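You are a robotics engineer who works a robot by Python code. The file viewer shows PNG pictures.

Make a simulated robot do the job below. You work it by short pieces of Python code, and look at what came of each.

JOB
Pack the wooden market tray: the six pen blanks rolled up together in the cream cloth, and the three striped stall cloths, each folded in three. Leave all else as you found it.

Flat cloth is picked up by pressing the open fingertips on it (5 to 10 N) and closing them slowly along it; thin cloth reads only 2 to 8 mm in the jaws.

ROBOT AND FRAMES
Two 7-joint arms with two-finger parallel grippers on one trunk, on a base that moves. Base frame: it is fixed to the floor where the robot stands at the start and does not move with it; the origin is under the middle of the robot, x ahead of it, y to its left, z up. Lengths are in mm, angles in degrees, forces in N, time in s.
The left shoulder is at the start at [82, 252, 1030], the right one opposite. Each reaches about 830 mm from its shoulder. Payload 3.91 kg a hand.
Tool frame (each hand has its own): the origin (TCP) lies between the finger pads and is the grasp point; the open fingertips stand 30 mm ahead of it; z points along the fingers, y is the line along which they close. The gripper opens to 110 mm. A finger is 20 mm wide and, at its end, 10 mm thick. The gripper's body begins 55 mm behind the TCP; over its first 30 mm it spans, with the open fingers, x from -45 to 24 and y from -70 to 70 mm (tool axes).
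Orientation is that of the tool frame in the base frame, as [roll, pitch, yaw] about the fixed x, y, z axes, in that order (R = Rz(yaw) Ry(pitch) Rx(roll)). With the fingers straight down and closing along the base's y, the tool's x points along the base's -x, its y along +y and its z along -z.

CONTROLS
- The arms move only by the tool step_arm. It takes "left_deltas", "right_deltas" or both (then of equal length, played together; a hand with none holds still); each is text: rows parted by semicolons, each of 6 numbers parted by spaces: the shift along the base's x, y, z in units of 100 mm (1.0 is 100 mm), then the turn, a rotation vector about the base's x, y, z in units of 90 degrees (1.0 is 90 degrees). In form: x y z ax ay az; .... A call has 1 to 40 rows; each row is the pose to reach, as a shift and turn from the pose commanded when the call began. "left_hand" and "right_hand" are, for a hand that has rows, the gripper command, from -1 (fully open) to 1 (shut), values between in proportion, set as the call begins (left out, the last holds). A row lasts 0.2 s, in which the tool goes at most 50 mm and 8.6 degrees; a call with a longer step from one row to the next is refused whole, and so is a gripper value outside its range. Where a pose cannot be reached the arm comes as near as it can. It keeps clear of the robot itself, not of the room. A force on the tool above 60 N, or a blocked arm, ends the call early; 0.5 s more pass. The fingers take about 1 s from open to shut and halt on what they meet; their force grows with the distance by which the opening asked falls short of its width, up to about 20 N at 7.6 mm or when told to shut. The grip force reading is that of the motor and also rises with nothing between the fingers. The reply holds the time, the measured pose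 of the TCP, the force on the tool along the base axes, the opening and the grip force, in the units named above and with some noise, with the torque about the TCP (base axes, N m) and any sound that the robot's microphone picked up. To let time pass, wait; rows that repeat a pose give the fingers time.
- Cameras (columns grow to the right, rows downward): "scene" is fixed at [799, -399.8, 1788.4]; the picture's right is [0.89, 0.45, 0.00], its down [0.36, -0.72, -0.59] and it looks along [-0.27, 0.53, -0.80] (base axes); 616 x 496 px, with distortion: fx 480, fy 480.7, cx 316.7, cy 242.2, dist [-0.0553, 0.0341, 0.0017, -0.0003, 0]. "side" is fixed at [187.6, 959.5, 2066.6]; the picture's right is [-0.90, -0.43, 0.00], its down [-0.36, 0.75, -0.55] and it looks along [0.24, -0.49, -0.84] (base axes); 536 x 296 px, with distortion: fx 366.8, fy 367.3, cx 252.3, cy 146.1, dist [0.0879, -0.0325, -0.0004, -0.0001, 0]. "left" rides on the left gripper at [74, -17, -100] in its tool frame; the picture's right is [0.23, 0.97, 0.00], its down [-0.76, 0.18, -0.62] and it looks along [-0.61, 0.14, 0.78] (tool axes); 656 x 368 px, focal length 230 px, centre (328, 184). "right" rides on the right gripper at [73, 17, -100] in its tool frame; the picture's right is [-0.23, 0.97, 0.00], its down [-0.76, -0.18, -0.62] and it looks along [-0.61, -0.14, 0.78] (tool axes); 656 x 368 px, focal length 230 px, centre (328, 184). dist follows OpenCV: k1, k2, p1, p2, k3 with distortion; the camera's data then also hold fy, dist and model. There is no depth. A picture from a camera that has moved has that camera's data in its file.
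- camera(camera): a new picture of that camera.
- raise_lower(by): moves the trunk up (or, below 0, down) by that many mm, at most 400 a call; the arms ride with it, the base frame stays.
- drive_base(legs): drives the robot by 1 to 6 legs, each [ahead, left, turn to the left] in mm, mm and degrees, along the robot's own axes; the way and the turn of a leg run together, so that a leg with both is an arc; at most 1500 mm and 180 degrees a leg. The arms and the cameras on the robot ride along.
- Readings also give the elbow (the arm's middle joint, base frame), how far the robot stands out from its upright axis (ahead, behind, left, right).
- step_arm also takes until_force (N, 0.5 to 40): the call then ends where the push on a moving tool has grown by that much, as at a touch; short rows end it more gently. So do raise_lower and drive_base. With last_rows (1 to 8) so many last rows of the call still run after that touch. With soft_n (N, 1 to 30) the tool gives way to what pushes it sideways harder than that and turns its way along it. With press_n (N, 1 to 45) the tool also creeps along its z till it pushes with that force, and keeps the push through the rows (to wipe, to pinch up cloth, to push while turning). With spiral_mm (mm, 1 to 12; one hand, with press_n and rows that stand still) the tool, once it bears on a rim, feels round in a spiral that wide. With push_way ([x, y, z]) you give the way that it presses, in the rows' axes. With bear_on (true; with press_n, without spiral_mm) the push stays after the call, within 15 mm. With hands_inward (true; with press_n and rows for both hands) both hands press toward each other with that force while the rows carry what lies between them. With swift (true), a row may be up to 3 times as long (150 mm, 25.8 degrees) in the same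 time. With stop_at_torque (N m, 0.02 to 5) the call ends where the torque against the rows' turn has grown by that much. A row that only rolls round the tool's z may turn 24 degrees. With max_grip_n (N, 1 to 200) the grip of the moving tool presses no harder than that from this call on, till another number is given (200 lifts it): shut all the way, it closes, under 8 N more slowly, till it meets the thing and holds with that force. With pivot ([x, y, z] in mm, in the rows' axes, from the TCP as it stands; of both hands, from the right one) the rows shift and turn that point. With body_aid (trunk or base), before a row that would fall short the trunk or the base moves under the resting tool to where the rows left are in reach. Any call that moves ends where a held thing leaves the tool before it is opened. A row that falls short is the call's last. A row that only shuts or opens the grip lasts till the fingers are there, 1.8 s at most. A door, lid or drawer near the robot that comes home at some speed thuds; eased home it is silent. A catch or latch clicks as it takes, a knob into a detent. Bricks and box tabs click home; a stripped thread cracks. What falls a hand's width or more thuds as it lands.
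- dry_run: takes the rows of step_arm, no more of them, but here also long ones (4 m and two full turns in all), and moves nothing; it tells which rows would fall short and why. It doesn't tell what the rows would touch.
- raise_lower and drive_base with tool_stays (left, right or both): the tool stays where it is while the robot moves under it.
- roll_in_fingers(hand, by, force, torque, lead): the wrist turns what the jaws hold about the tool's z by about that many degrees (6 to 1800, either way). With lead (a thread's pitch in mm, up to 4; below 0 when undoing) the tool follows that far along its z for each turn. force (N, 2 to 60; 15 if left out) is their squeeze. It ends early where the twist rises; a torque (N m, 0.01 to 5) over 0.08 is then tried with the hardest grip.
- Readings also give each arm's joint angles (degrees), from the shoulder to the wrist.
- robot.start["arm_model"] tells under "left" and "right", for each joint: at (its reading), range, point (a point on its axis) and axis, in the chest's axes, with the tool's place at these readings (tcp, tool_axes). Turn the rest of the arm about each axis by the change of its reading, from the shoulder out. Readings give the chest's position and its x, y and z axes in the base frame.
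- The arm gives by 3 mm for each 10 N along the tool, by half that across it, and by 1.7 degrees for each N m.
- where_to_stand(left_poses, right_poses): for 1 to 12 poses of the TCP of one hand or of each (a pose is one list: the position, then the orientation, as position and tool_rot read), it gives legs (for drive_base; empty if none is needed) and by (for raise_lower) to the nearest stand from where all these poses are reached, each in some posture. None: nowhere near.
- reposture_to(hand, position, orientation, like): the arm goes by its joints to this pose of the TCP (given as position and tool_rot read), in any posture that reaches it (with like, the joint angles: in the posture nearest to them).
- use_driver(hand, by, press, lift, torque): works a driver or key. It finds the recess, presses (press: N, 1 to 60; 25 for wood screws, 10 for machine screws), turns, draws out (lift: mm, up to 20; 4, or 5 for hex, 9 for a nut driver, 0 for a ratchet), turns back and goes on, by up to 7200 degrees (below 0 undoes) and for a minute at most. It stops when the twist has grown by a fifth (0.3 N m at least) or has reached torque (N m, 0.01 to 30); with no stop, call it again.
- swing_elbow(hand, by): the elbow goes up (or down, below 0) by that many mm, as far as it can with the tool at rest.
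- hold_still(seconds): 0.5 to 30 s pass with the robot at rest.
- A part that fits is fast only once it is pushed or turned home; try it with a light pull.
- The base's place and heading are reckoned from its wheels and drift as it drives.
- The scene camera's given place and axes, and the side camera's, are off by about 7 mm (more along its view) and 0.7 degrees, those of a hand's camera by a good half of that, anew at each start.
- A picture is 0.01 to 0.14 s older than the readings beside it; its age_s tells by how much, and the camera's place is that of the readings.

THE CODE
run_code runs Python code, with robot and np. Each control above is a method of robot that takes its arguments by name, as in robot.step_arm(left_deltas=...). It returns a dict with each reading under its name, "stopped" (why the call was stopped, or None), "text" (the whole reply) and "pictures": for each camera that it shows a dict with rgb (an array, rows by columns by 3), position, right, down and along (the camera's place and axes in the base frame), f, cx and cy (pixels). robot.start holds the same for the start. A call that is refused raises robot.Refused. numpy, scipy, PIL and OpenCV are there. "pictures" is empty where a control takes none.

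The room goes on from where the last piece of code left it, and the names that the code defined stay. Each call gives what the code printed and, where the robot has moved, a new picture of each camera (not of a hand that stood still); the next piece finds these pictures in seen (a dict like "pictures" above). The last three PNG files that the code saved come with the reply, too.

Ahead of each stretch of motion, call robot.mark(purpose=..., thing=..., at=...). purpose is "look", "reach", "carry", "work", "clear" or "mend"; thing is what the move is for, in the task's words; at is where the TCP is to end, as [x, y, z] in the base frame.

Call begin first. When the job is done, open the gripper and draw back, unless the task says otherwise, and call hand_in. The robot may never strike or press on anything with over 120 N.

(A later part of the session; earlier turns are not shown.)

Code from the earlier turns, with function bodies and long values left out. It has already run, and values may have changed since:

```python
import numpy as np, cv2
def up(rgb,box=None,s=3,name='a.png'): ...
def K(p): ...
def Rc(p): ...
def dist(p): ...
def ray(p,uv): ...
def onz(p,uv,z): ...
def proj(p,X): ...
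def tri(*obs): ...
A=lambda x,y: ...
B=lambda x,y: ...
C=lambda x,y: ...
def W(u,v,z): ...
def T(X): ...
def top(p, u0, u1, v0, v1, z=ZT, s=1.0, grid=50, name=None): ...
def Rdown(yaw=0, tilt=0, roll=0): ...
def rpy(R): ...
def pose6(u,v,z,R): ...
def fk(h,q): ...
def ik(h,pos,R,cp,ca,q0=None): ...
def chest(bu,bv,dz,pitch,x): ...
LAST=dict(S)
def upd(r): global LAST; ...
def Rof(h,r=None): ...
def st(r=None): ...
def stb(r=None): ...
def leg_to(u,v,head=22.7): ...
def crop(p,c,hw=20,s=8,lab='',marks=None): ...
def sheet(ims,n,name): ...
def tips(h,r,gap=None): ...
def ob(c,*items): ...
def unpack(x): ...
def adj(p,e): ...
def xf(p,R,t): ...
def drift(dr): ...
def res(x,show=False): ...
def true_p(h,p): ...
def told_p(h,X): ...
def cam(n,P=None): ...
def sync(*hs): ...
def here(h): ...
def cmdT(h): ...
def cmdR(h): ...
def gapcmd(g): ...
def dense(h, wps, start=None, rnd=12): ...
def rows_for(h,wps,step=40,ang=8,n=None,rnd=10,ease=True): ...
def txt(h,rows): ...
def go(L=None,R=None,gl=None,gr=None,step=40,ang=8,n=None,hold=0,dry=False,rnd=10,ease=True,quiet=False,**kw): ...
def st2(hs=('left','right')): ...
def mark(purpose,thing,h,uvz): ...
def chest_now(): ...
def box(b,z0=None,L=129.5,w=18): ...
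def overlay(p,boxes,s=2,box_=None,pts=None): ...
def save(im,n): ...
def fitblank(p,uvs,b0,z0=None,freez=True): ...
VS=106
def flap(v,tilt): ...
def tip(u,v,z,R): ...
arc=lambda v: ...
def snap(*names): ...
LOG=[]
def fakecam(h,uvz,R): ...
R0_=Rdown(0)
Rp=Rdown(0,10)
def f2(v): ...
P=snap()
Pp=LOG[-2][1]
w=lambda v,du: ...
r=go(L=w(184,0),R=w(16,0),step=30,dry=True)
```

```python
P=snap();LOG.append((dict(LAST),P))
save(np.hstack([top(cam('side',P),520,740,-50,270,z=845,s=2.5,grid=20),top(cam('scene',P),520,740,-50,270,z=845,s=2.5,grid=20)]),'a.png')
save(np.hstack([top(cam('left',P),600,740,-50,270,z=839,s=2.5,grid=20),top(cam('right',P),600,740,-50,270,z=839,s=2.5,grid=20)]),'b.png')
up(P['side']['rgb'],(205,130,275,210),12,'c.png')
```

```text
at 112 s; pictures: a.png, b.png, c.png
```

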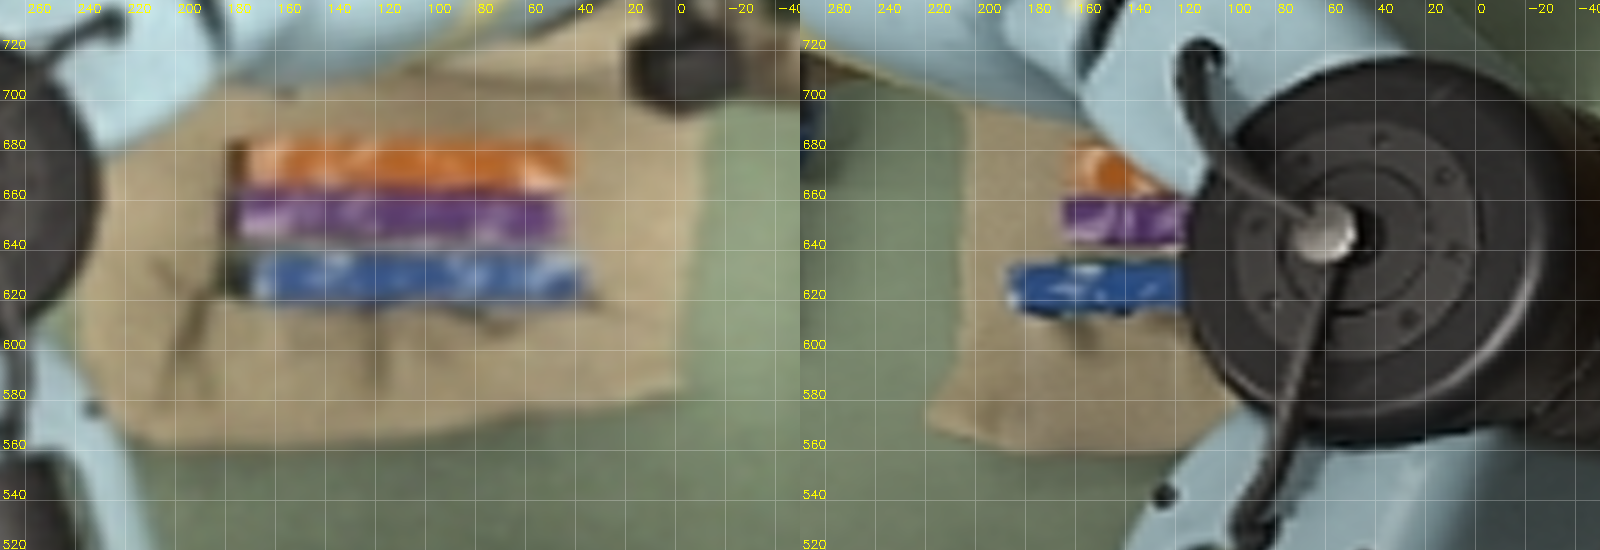

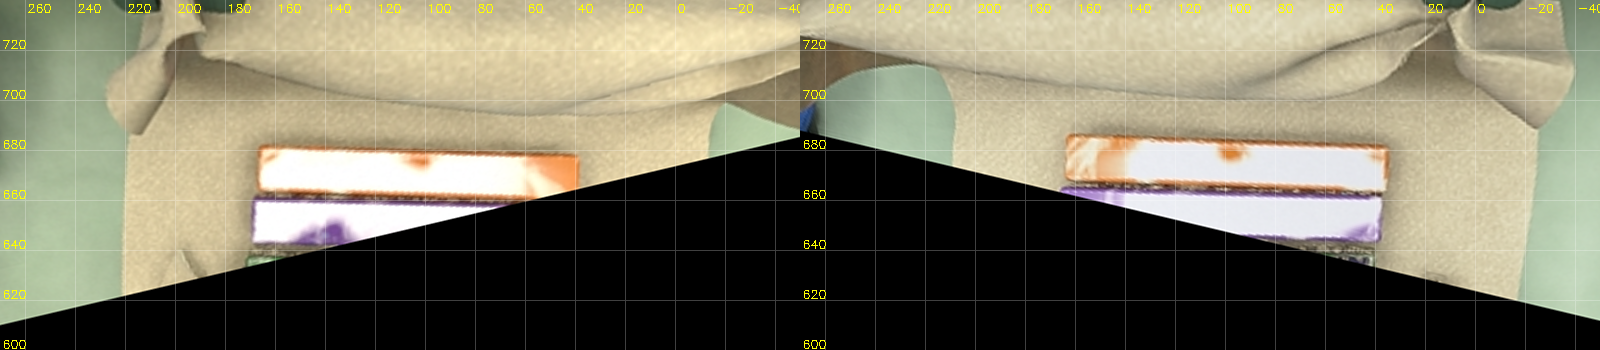

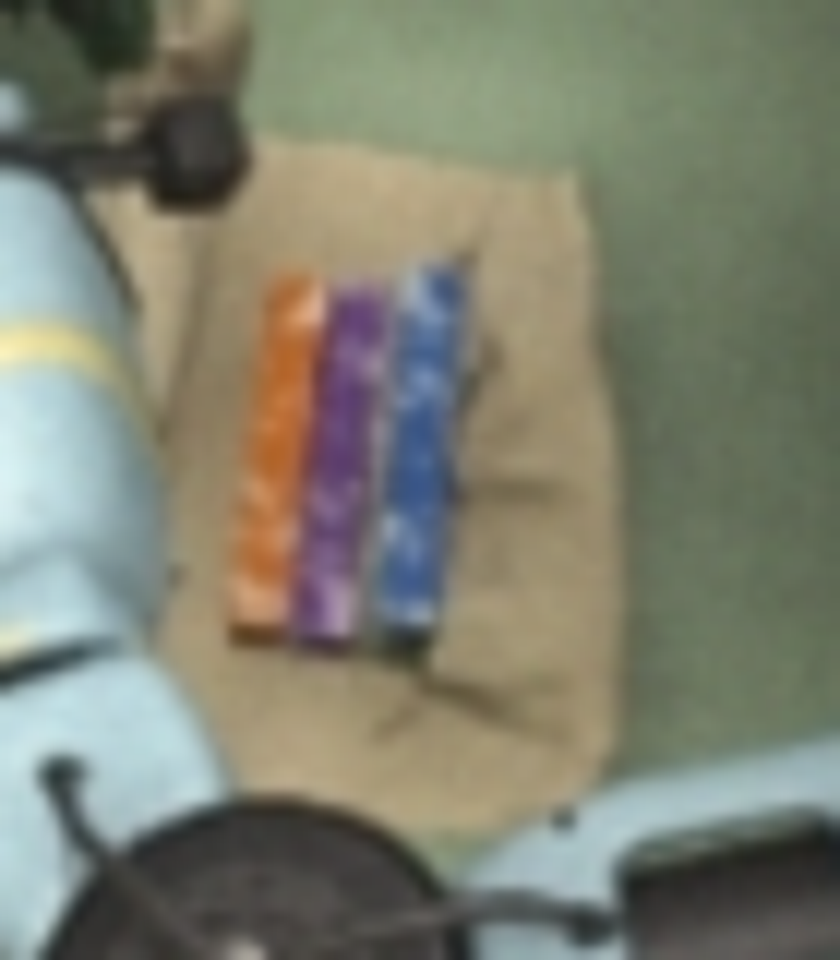

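```python
mark('mend','cream cloth','right',(843,16,856))
w=lambda v,du:[tip(785+du,v,912,Rdown(0,0)),tip(828+du,v,862,Rdown(0,8)),tip(846+du,v,828,Rp)]
go(L=w(183,5),R=w(16,0),step=35,quiet=True)
go(L=[tip(851,196,829,Rp)],R=[tip(846,3,829,Rp)],gl=36,gr=36,n=3,quiet=True)
mark('mend','cream cloth','right',(625,5,905))
go(L=[tip(845,200,862,Rp),tip(720,208,890,R0_),tip(630,208,880,R0_)],R=[tip(840,2,862,Rp),tip(720,2,890,R0_),tip(625,5,880,R0_)],step=45)
```

```text
t 116.0 stopped None ["left joints allow a turn about the tool's z of: [260.0, -100.0]", "right joints allow a turn about the tool's z of: [90.0, -260.0]"]
  left [629.2 207.4 907.5] F [ 0.1 -0.2 -0.1] gap 36.1 gf 0.0 q [ 92  30 -98 116  72 -82  88]
  right [624.5   5.6 907.2] F [ 0.2  0.1 -0.1] gap 35.7 gf 0.0 q [  92   34 -100  119   72  -80   88]
at 116 s; pictures: scene, right, left, side
```

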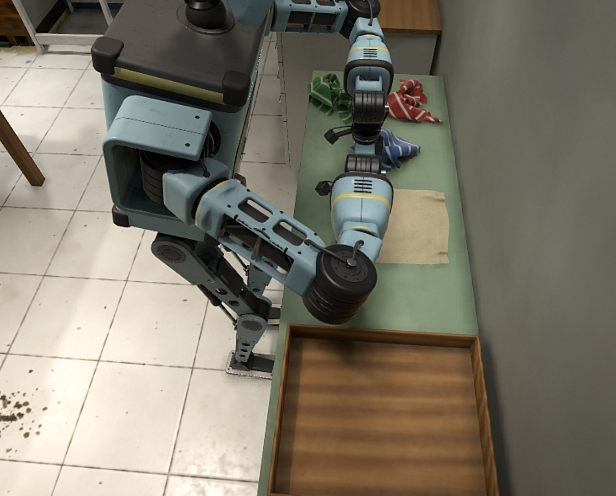

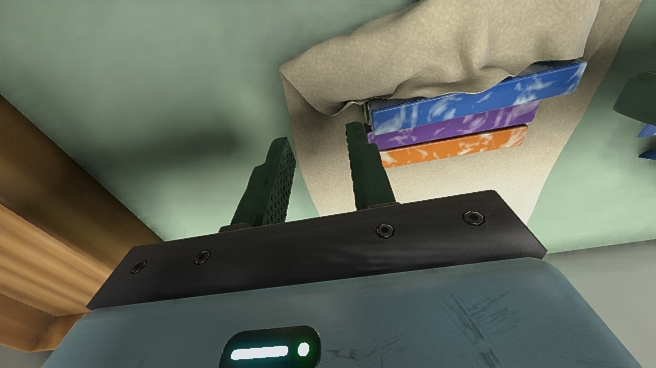

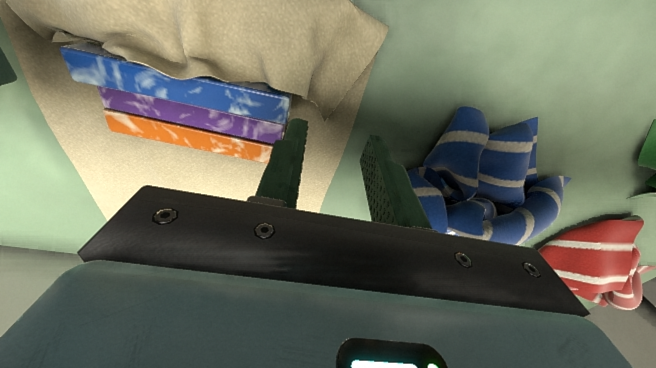

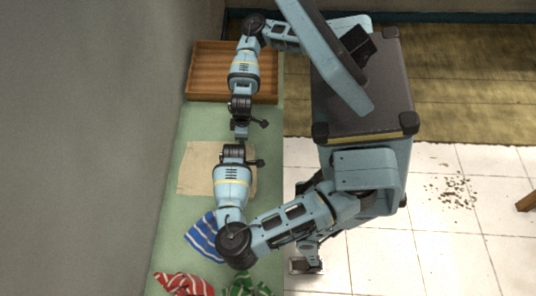

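```python
P=snap();LOG.append((dict(LAST),P))
up(P['left']['rgb'],(60,0,480,230),3.5,'a.png');up(P['right']['rgb'],(200,0,620,230),3.5,'b.png')
save(np.hstack([top(cam('left',P),540,700,80,270,z=824,s=4,grid=20),top(cam('right',P),540,700,-50,140,z=824,s=4,grid=20)]),'c.png')
```

```text
at 116 s; pictures: a.png, b.png, c.png
```

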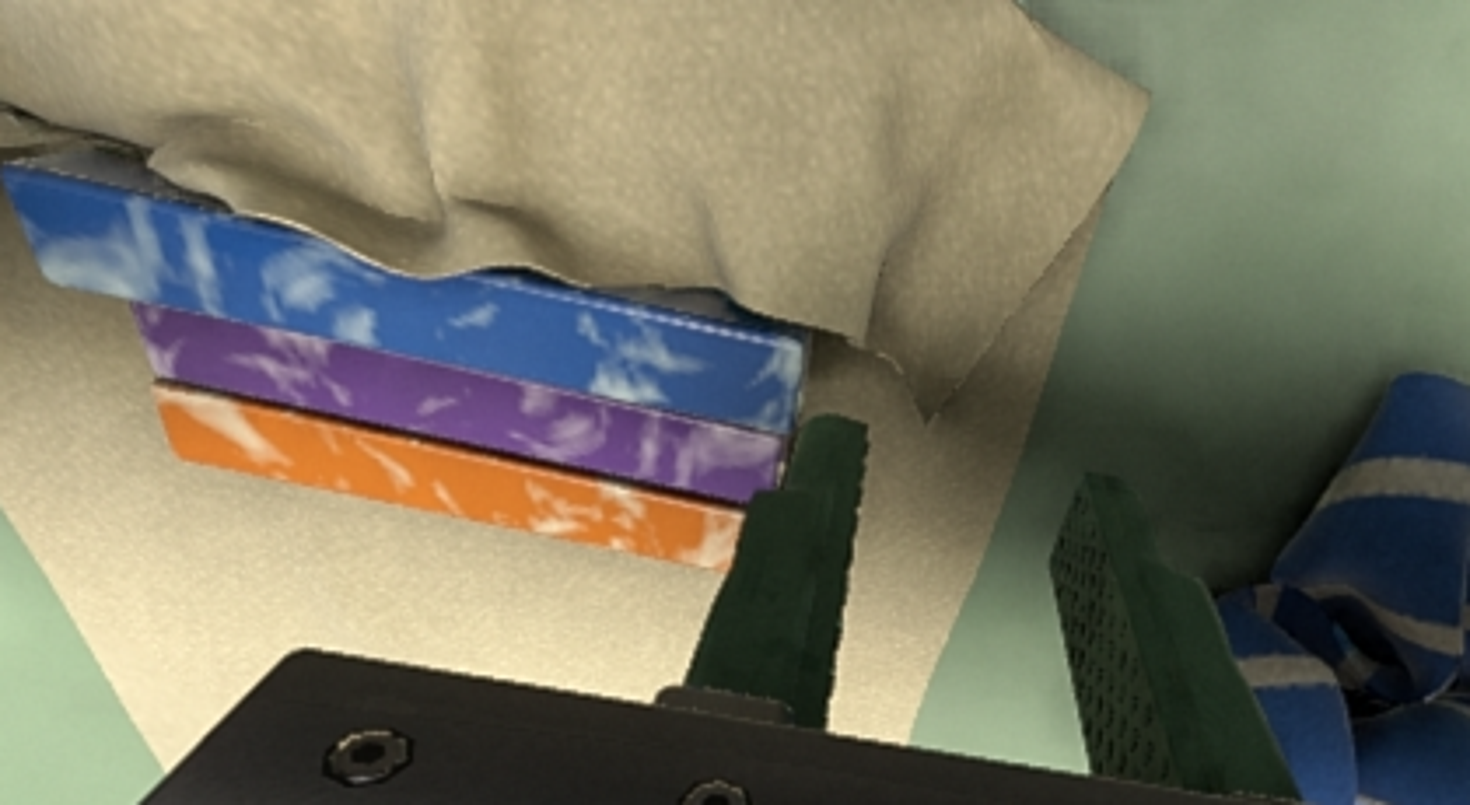

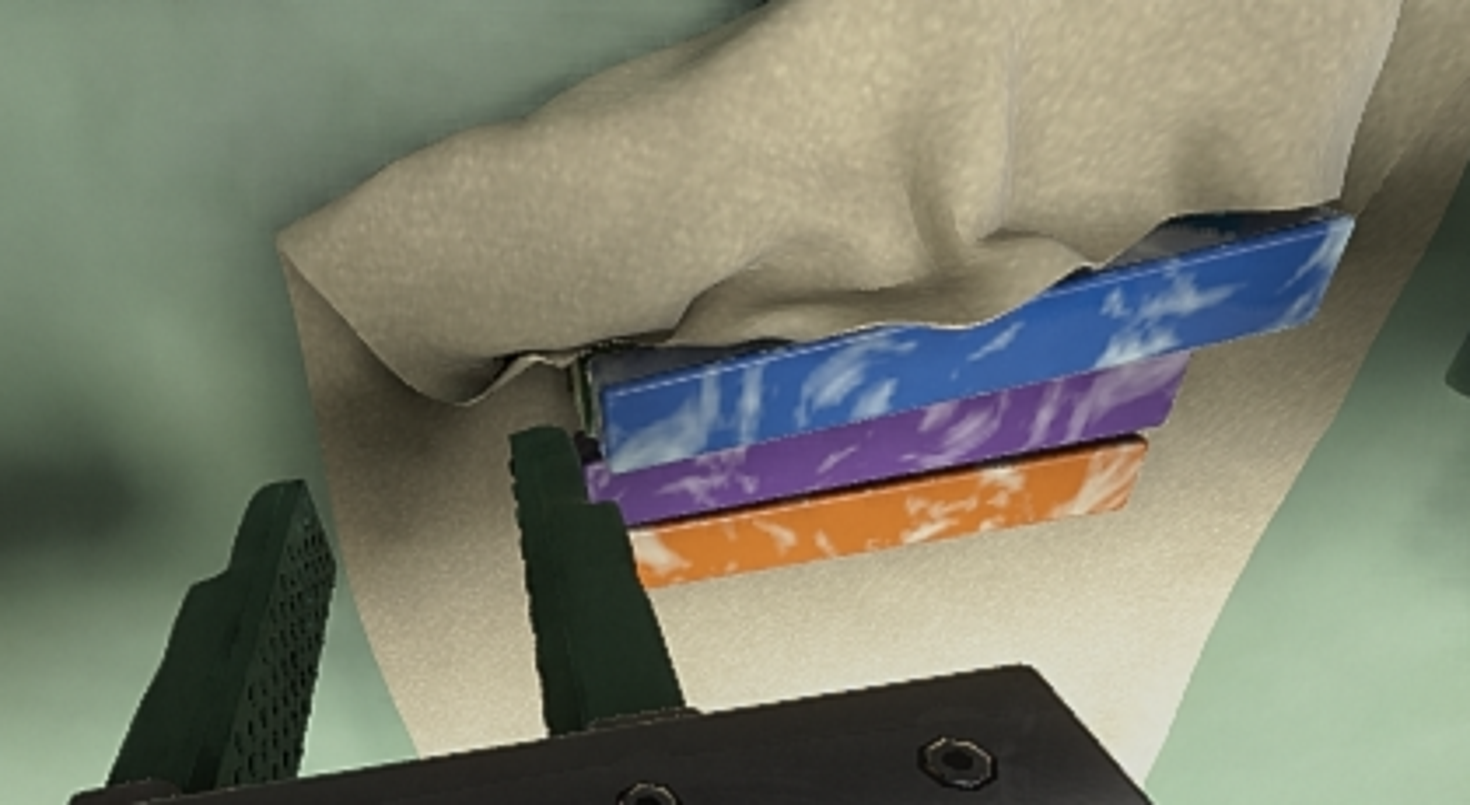

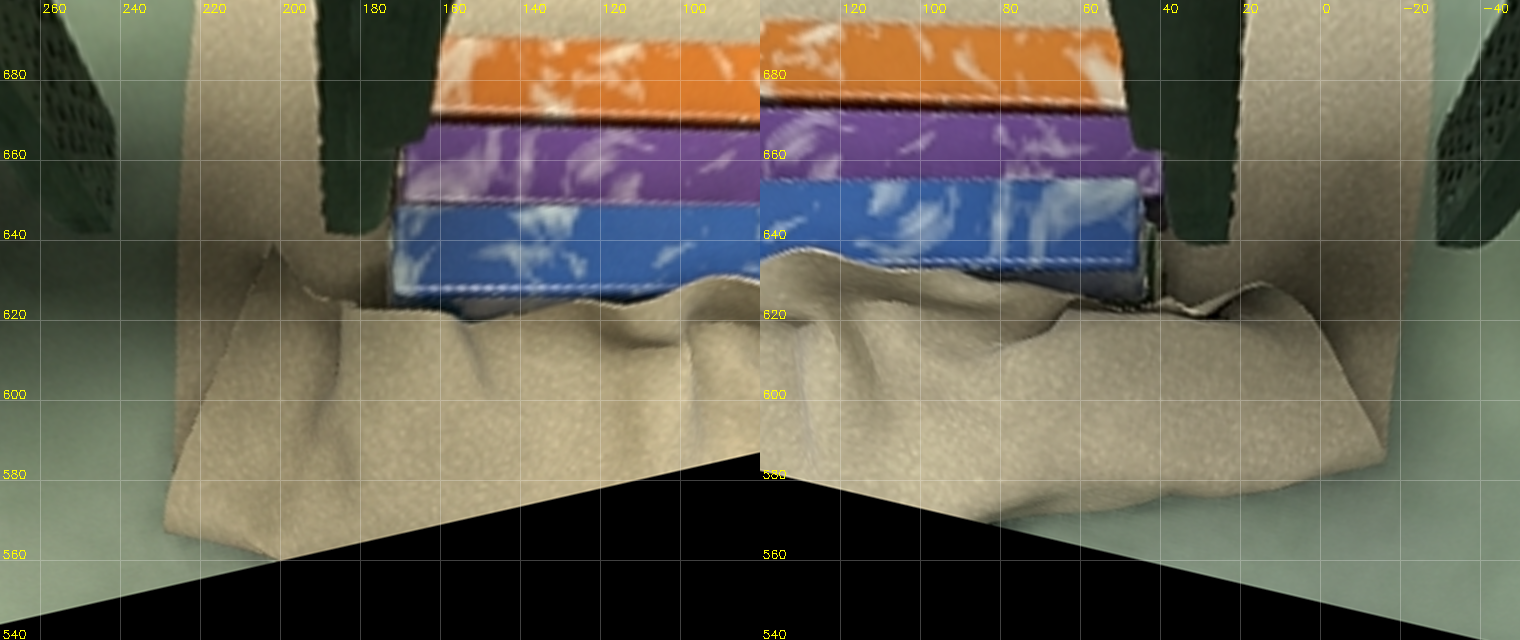

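```python
mark('mend','cream cloth','left',(618,207,855))
go(L=[tip(655,209,860,R0_),tip(656,209,827,R0_),tip(640,209,826,R0_),tip(616,208,826,R0_)],R=[tip(650,7,860,R0_),tip(650,7,829,R0_),tip(635,7,828,R0_),tip(612,8,828,R0_)],gl=28,gr=28,step=18,rnd=4)
go(L=[],R=[],gl=0,gr=0,n=5,max_grip_n=20)
go(L=[tip(598,208,850,R0_)],R=[tip(596,8,852,R0_)],step=15)
```

```text
t 117.8 stopped None ["left joints allow a turn about the tool's z of: [270.0, -110.0]", "right joints allow a turn about the tool's z of: [110.0, -270.0]"]
  left [615.5 207.1 853.7] F [ 0.4  0.  -0.2] gap 28.1 gf 0.1 q [  86   29 -102  114   66  -78   89]
  right [611.7   8.5 855.7] F [ 0.3 -0.2  0.1] gap 27.7 gf 0.0 q [  86   32 -104  116   65  -76   89]
t 119.6 stopped None ["left joints allow a turn about the tool's z of: [270.0, -110.0]", "right joints allow a turn about the tool's z of: [110.0, -270.0]"]
  left [615.6 207.2 853.8] F [ 0.5 -0.   0. ] gap 1.3 gf 19.9 q [  86   29 -102  114   66  -78   89]
  right [611.7   8.9 855.9] F [0.  0.  0.1] gap 0.0 gf 15.5 q [  86   32 -104  116   65  -76   89]
t 120.5 stopped None ["left joints allow a turn about the tool's z of: [280.0, -100.0]", "right joints allow a turn about the tool's z of: [100.0, -280.0]"]
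  left [597.1 207.9 877.3] F [ 0.4 -0.1  0. ] gap 1.3 gf 19.8 q [  87   30 -101  120   66  -81   93]
  right [595.4   8.8 879.2] F [-0.2 -0.2  0.1] gap 0.0 gf 15.7 q [  88   33 -103  122   66  -79   92]
at 121 s; pictures: scene, right, left, side
```

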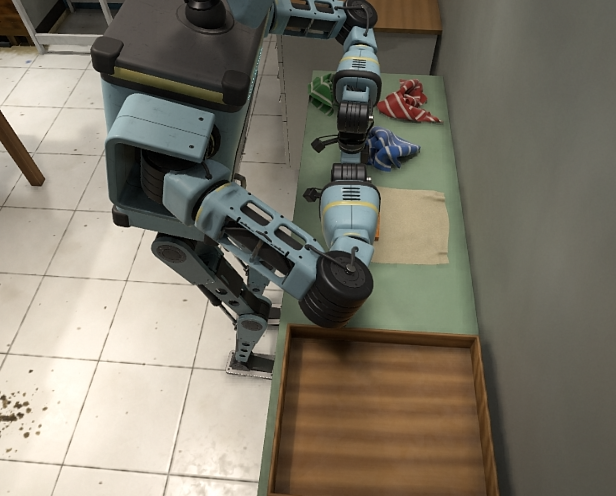

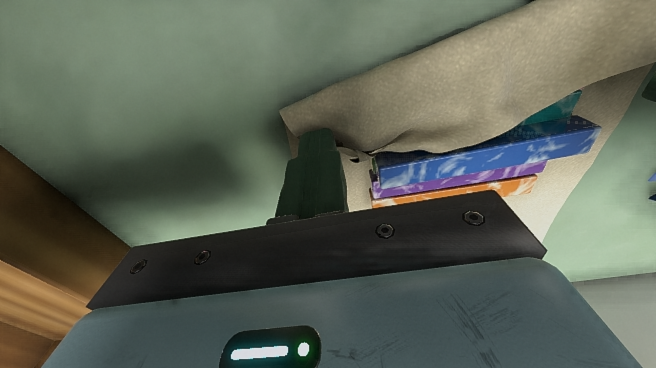

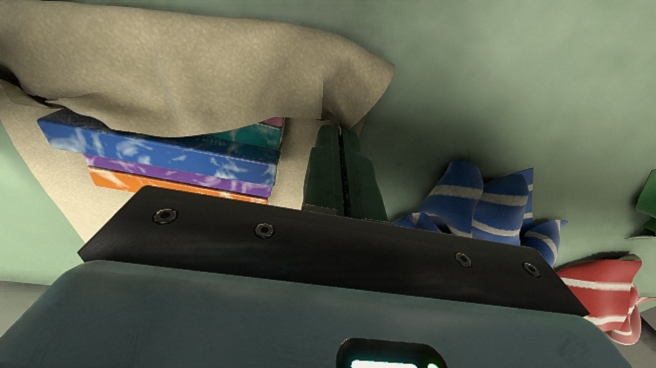

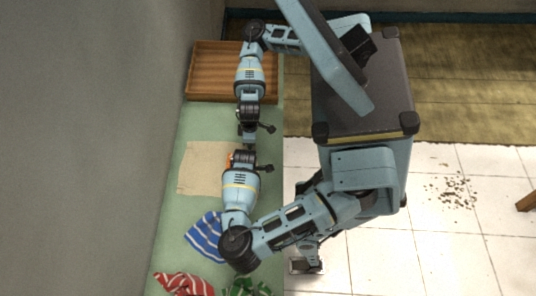

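```python
P=snap();LOG.append((dict(LAST),P))
up(P['right']['rgb'],(250,60,450,210),7,'b.png');up(P['left']['rgb'],(0,20,200,170),7,'a.png')
save(np.hstack([top(cam('left',P),540,680,-50,140,z=830,s=4,grid=20),top(cam('right',P),540,680,-50,140,z=830,s=4,grid=20)]),'c.png')
```

```text
at 121 s; pictures: b.png, a.png, c.png
```

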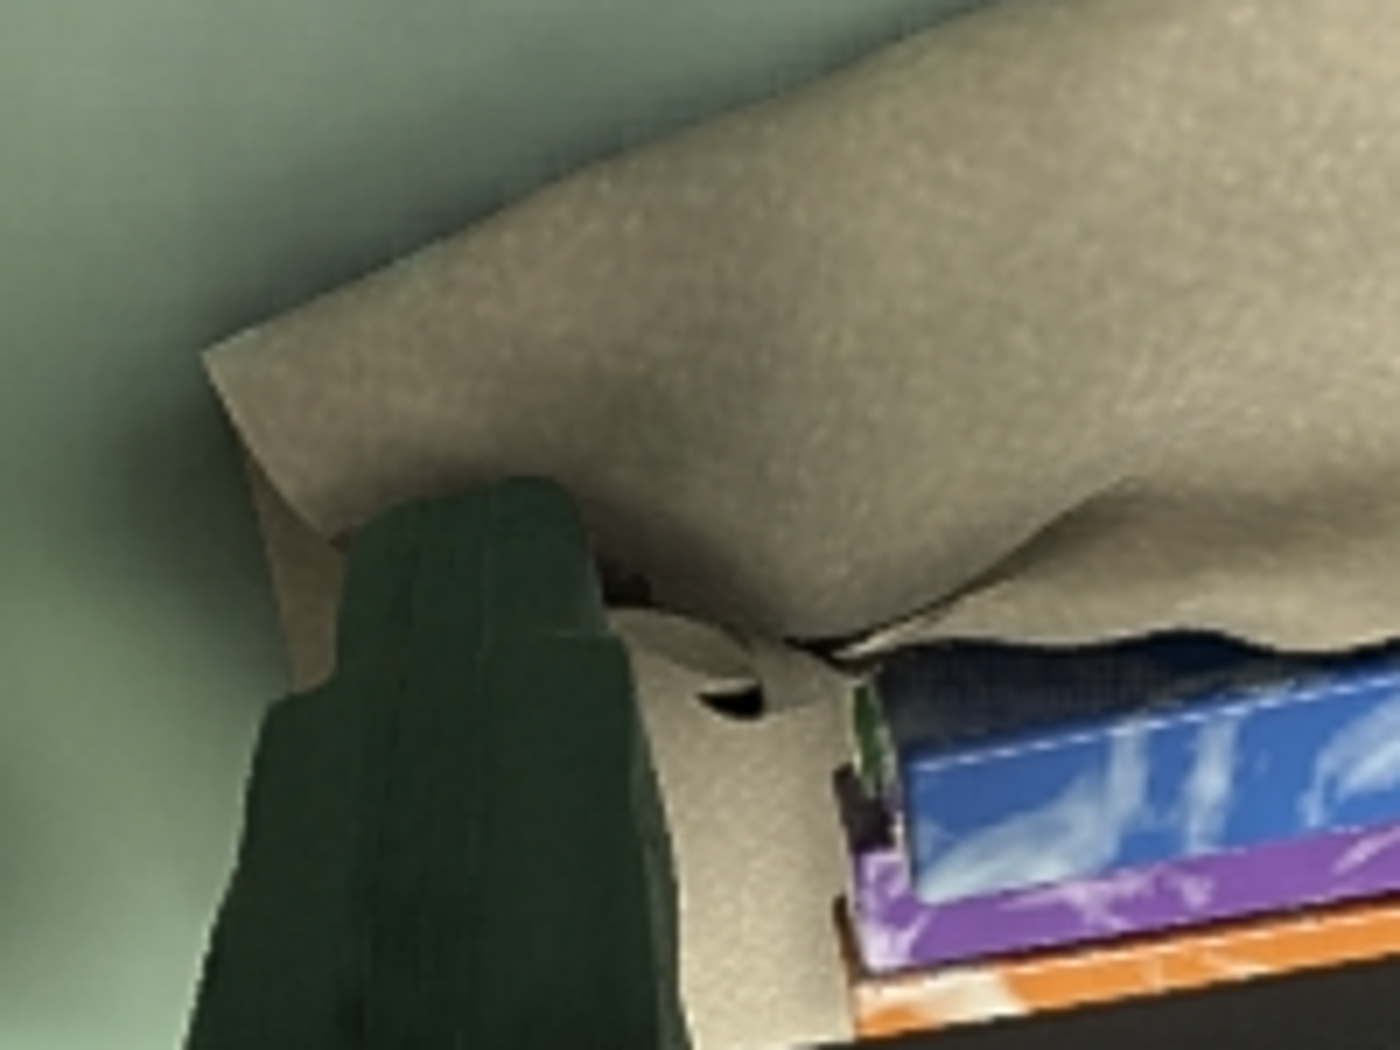

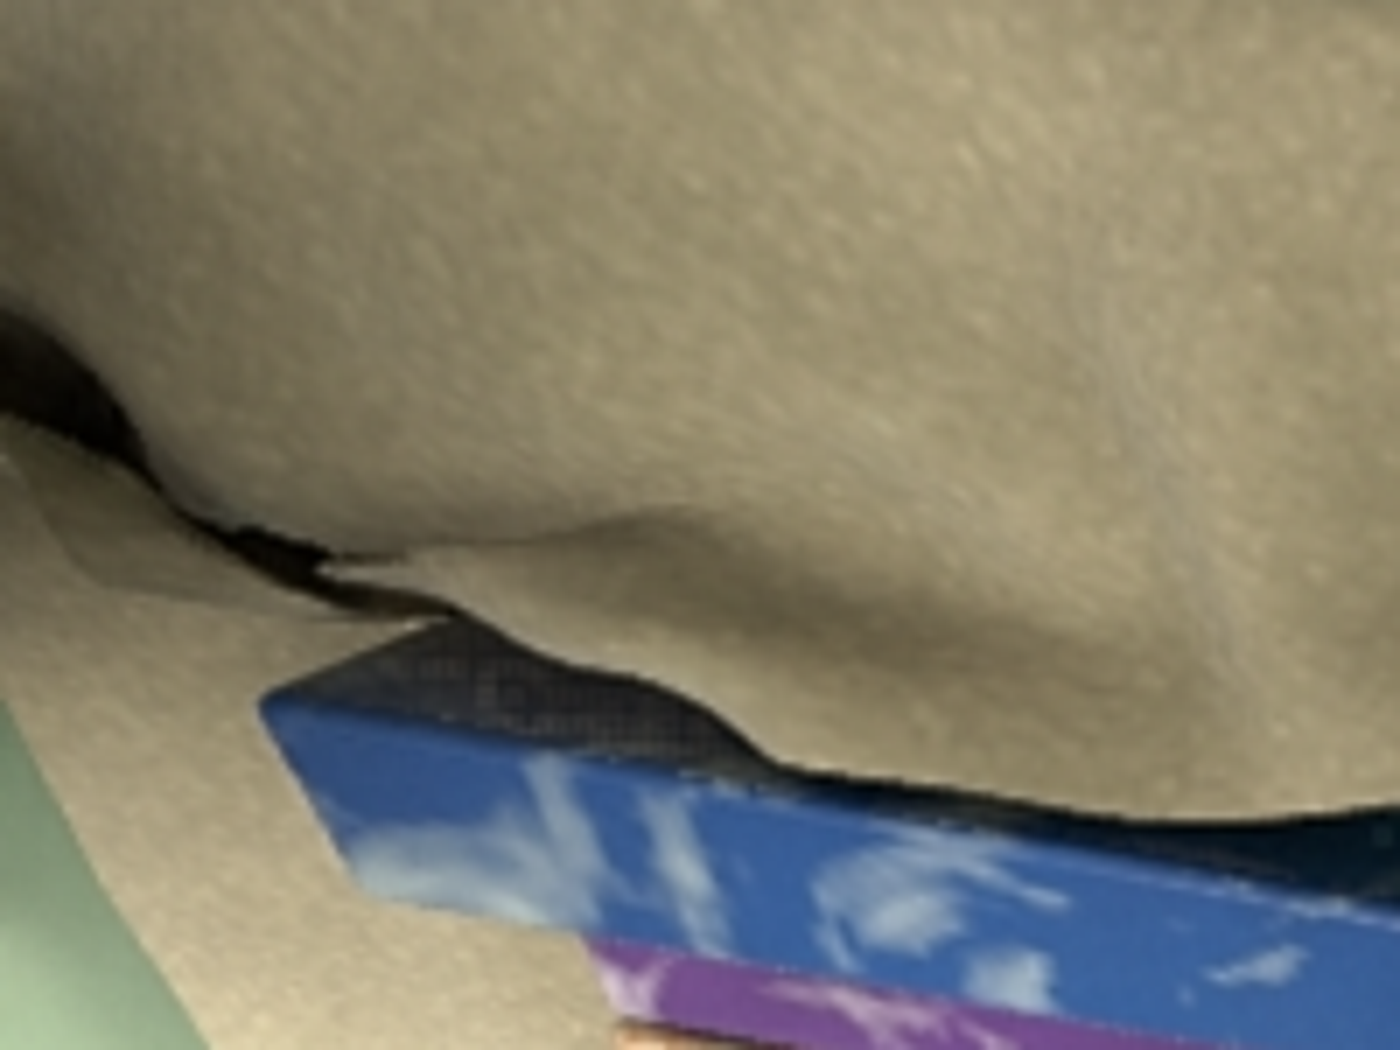

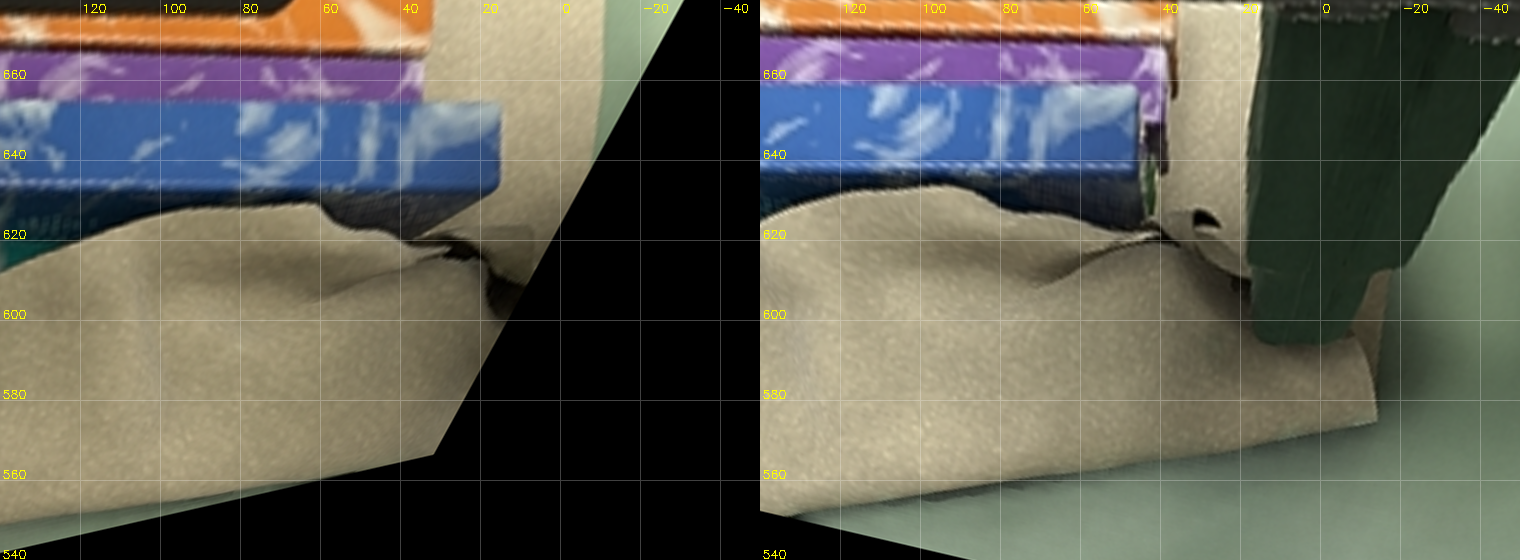

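```python
mark('mend','cream cloth','left',(488,214,858))
go(R=[tip(630,12,848,R0_),tip(632,12,828,R0_)],step=20,rnd=5,quiet=True)
Lw=[tip(570,210,872,R0_),tip(530,212,868,R0_),tip(498,214,846,R0_),tip(486,215,829,R0_)]
Rw=[tip(590,10,828,R0_),tip(540,6,828,R0_),tip(480,2,828,R0_)]
r=go(L=Lw,R=Rw,step=18,dry=True)
if 'every row' in r['text']: go(L=Lw,R=Rw,step=18)
```

```text
dry 10 every row is in reach
t 124.4 stopped None ["left joints allow a turn about the tool's z of: [320.0, -90.0]", "right joints allow a turn about the tool's z of: [100.0, -310.0]"]
  left [485.9 214.2 856.7] F [0.8 0.1 0.4] gap 1.3 gf 19.9 q [  81   29 -109  135   53  -85  111]
  right [480.    2.8 854.9] F [ 0.2 -0.1  0.3] gap 0.0 gf 15.8 q [  79   33 -110  137   50  -84  110]
at 124 s; pictures: scene, right, left, side
```

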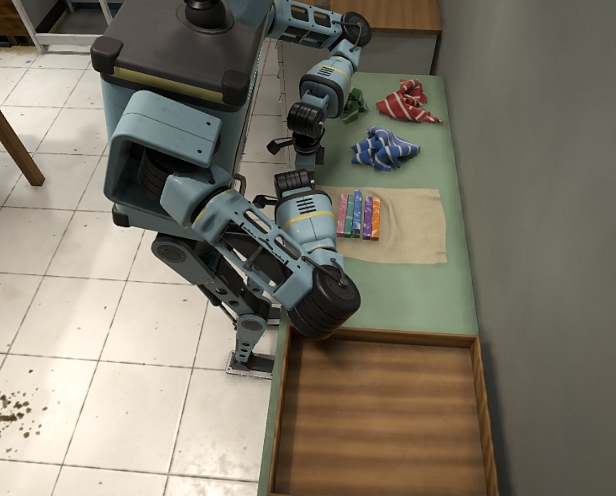

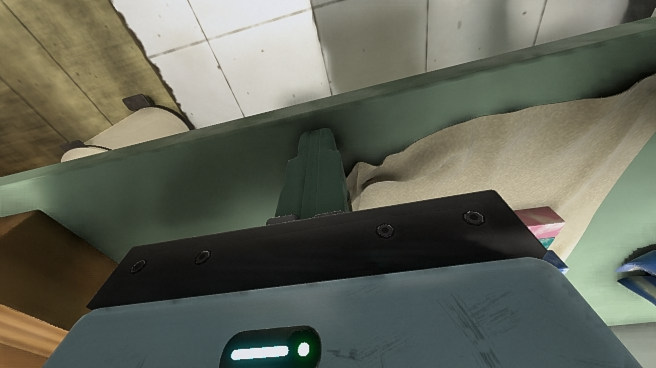

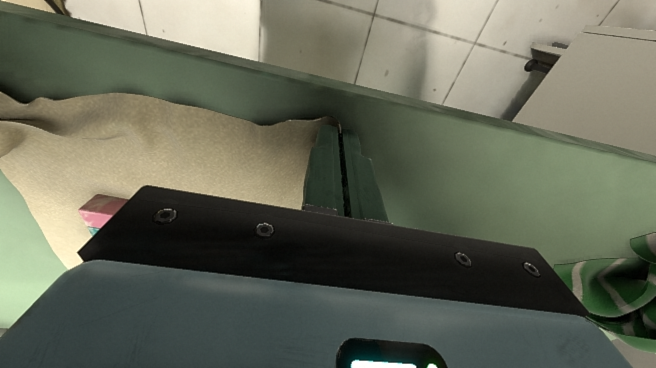

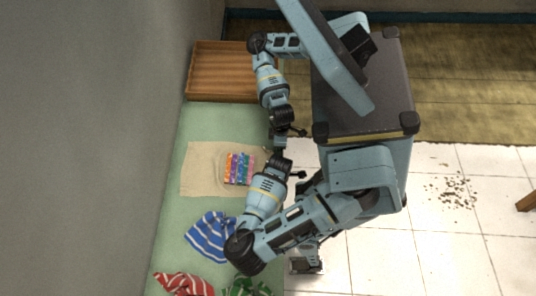

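```python
P=snap();LOG.append((dict(LAST),P))
save(np.hstack([top(cam('side',P),460,880,-50,270,z=839,s=2.4,grid=20),top(cam('scene',P),460,880,-50,270,z=839,s=2.4,grid=20)]),'a.png')
save(np.hstack([top(cam('left',P),450,620,-50,270,z=821,s=2.5,grid=20),top(cam('right',P),450,620,-50,270,z=821,s=2.5,grid=20)]),'b.png')
up(P['scene']['rgb'],(325,175,405,255),12,'c.png')
```

```text
at 124 s; pictures: a.png, b.png, c.png
```

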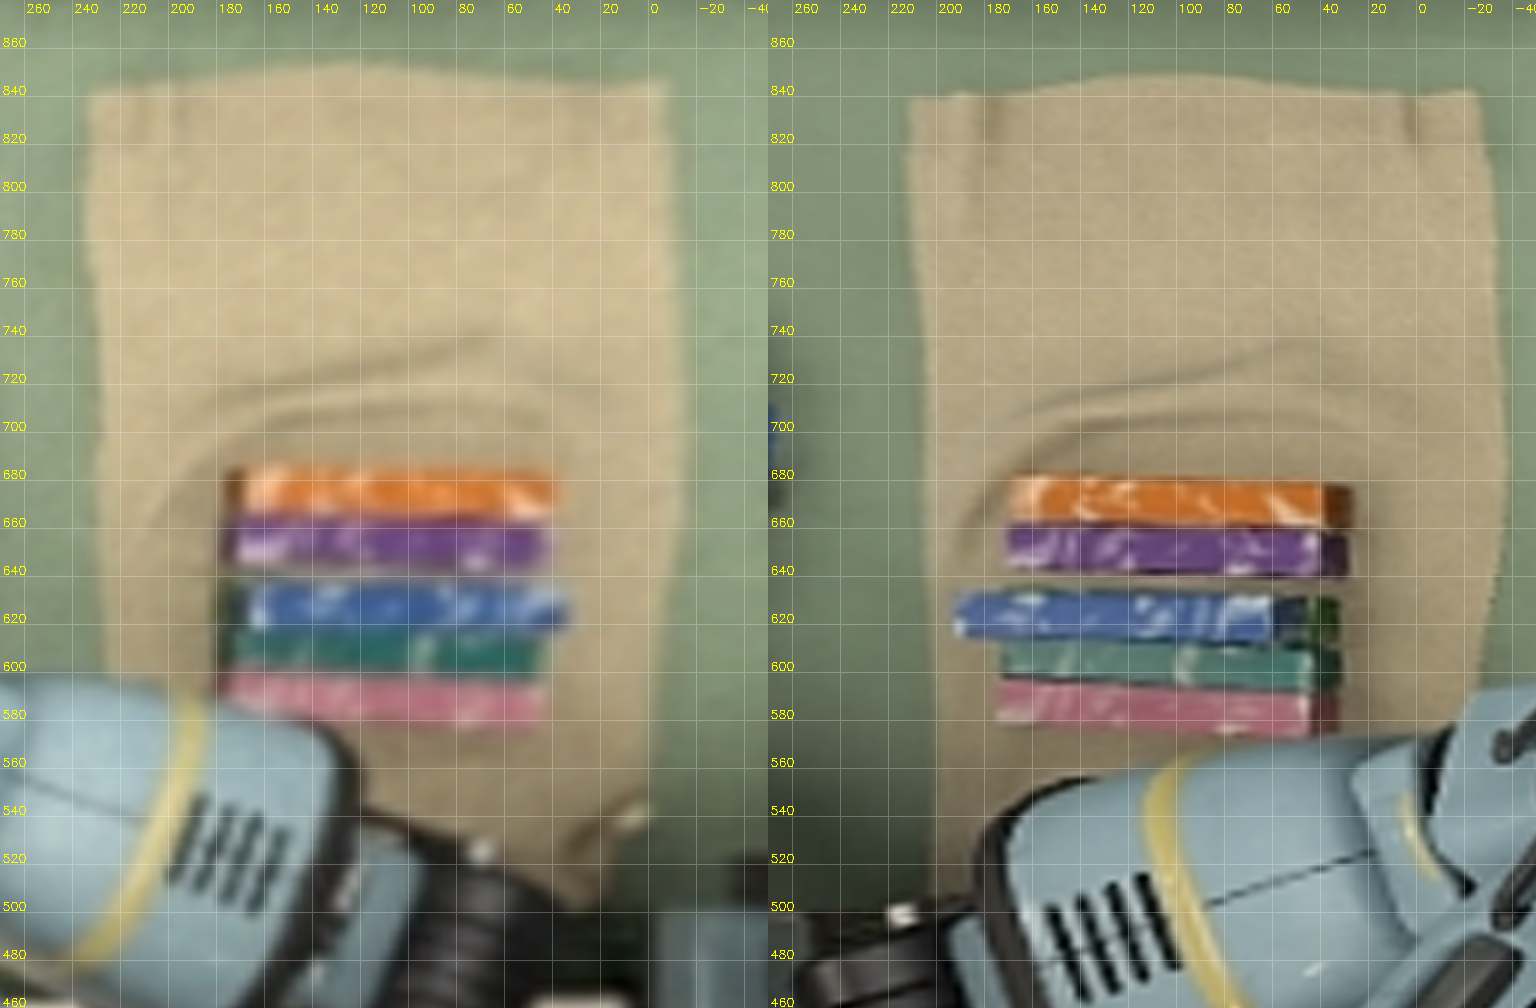

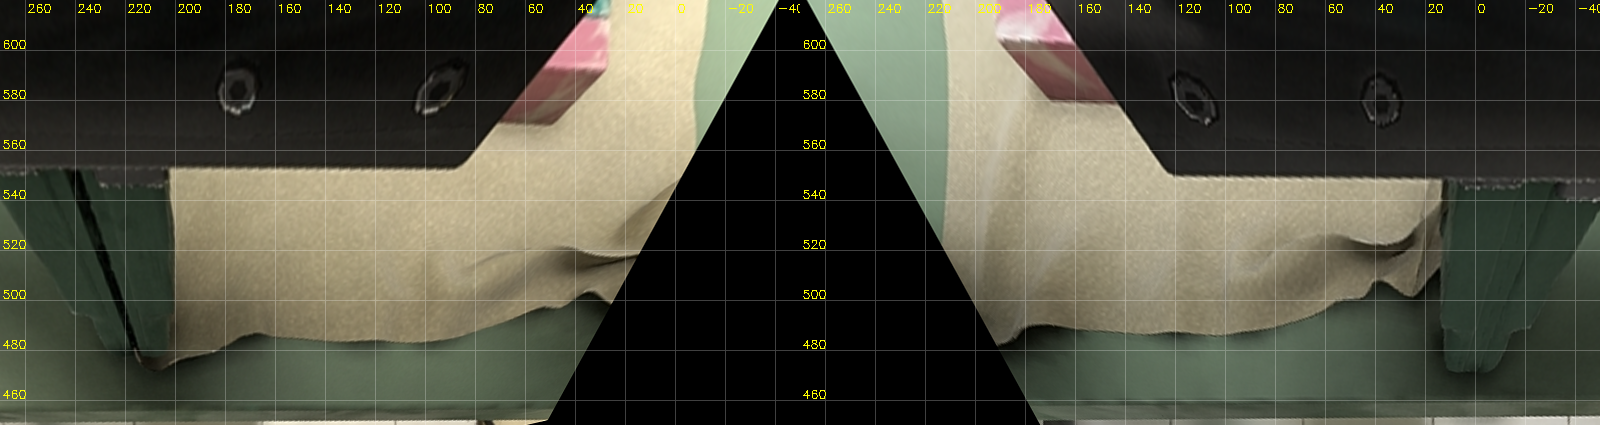

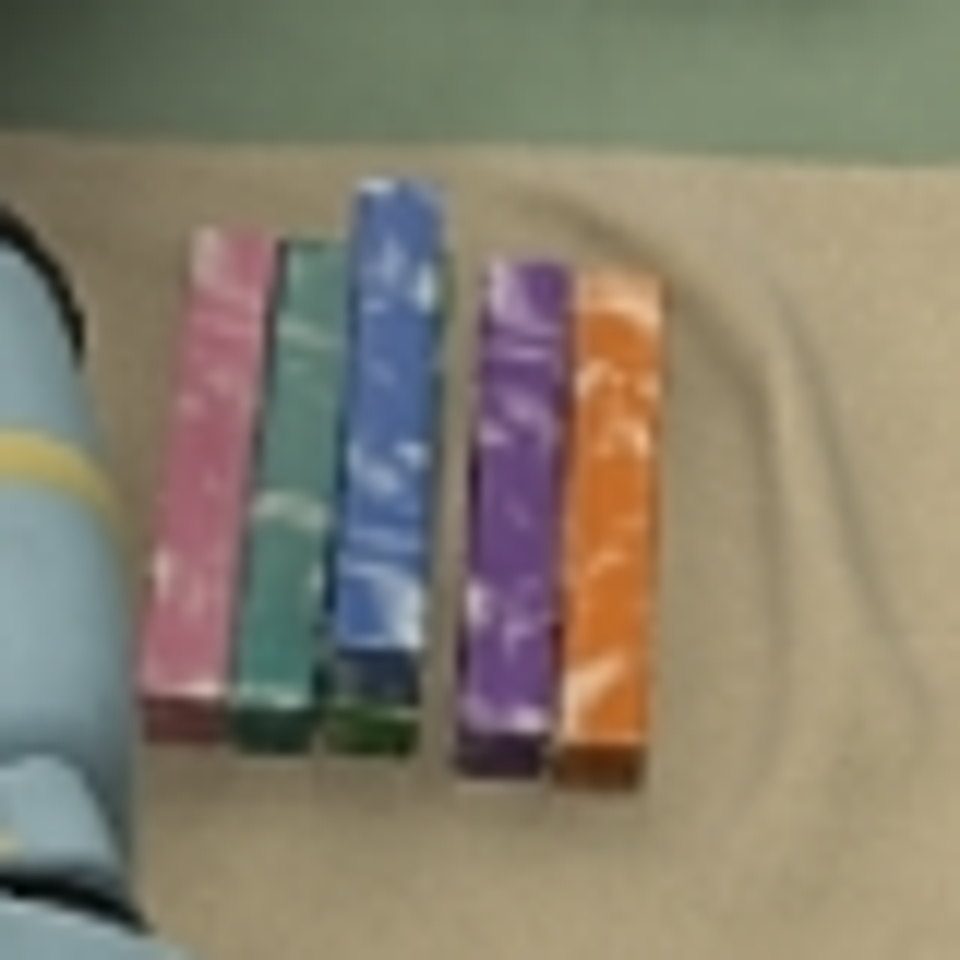

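```python
mark('mend','pen blanks','right',(604,VS,896))
R90=Rdown(89)
Rw=[tip(490,0,860,Rdown(5)),tip(560,40,885,Rdown(50)),tip(602,VS,880,R90),tip(602,VS,866,R90)]
Lw=[tip(486,215,830,Rdown(0,0,-12))]
r=go(L=Lw,R=Rw,dry=True)
print(T(Rdown(0,0,-12)[:,2]))
if 'every row' in r['text']: go(L=Lw,R=Rw,gr=70)
```

```text
dry 13 every row is in reach
[-1.50450850e-17 -2.07911691e-01 -9.78147601e-01]
t 127.5 stopped None ["left joints allow a turn about the tool's z of: [310.0, -120.0]", "right joints allow a turn about the tool's z of: [180.0, -180.0]"]
  left [485.9 220.8 857.1] F [ 0.5 -0.   0. ] gap 1.1 gf 20.0 q [  78   40 -108  139   46  -72  105]
  right [601.7 107.1 893.5] F [0.2 0.1 0.2] gap 69.7 gf 0.0 q [  97   14 -108  111   75  -75   11]
at 127 s; pictures: scene, right, left, side
```

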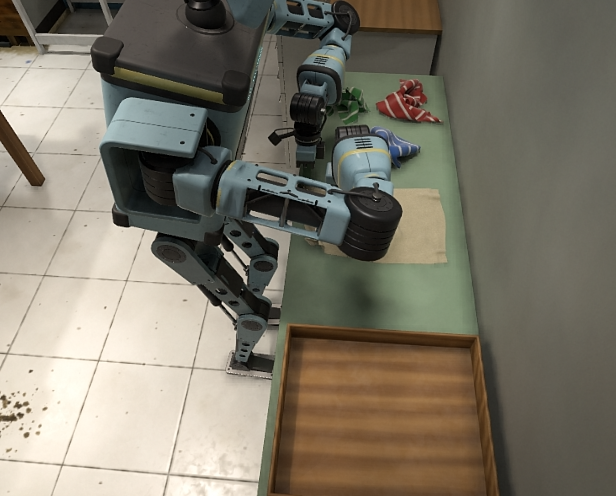

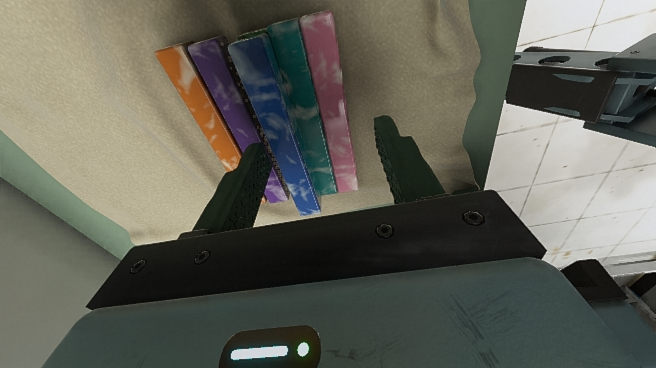

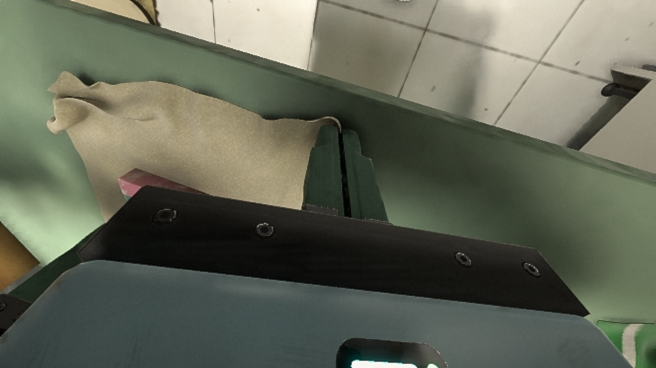

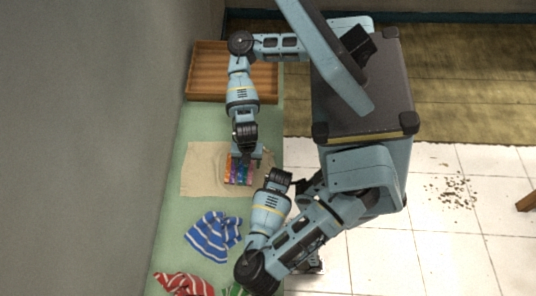

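```python
P=snap();LOG.append((dict(LAST),P))
save(np.hstack([top(cam('right',P),560,700,20,190,z=839,s=5,grid=10),top(cam('right',P),560,700,20,190,z=858,s=5,grid=10)]),'a.png')
up(P['right']['rgb'],(150,0,480,230),4,'b.png')
```

```text
at 127 s; pictures: a.png, b.png
```

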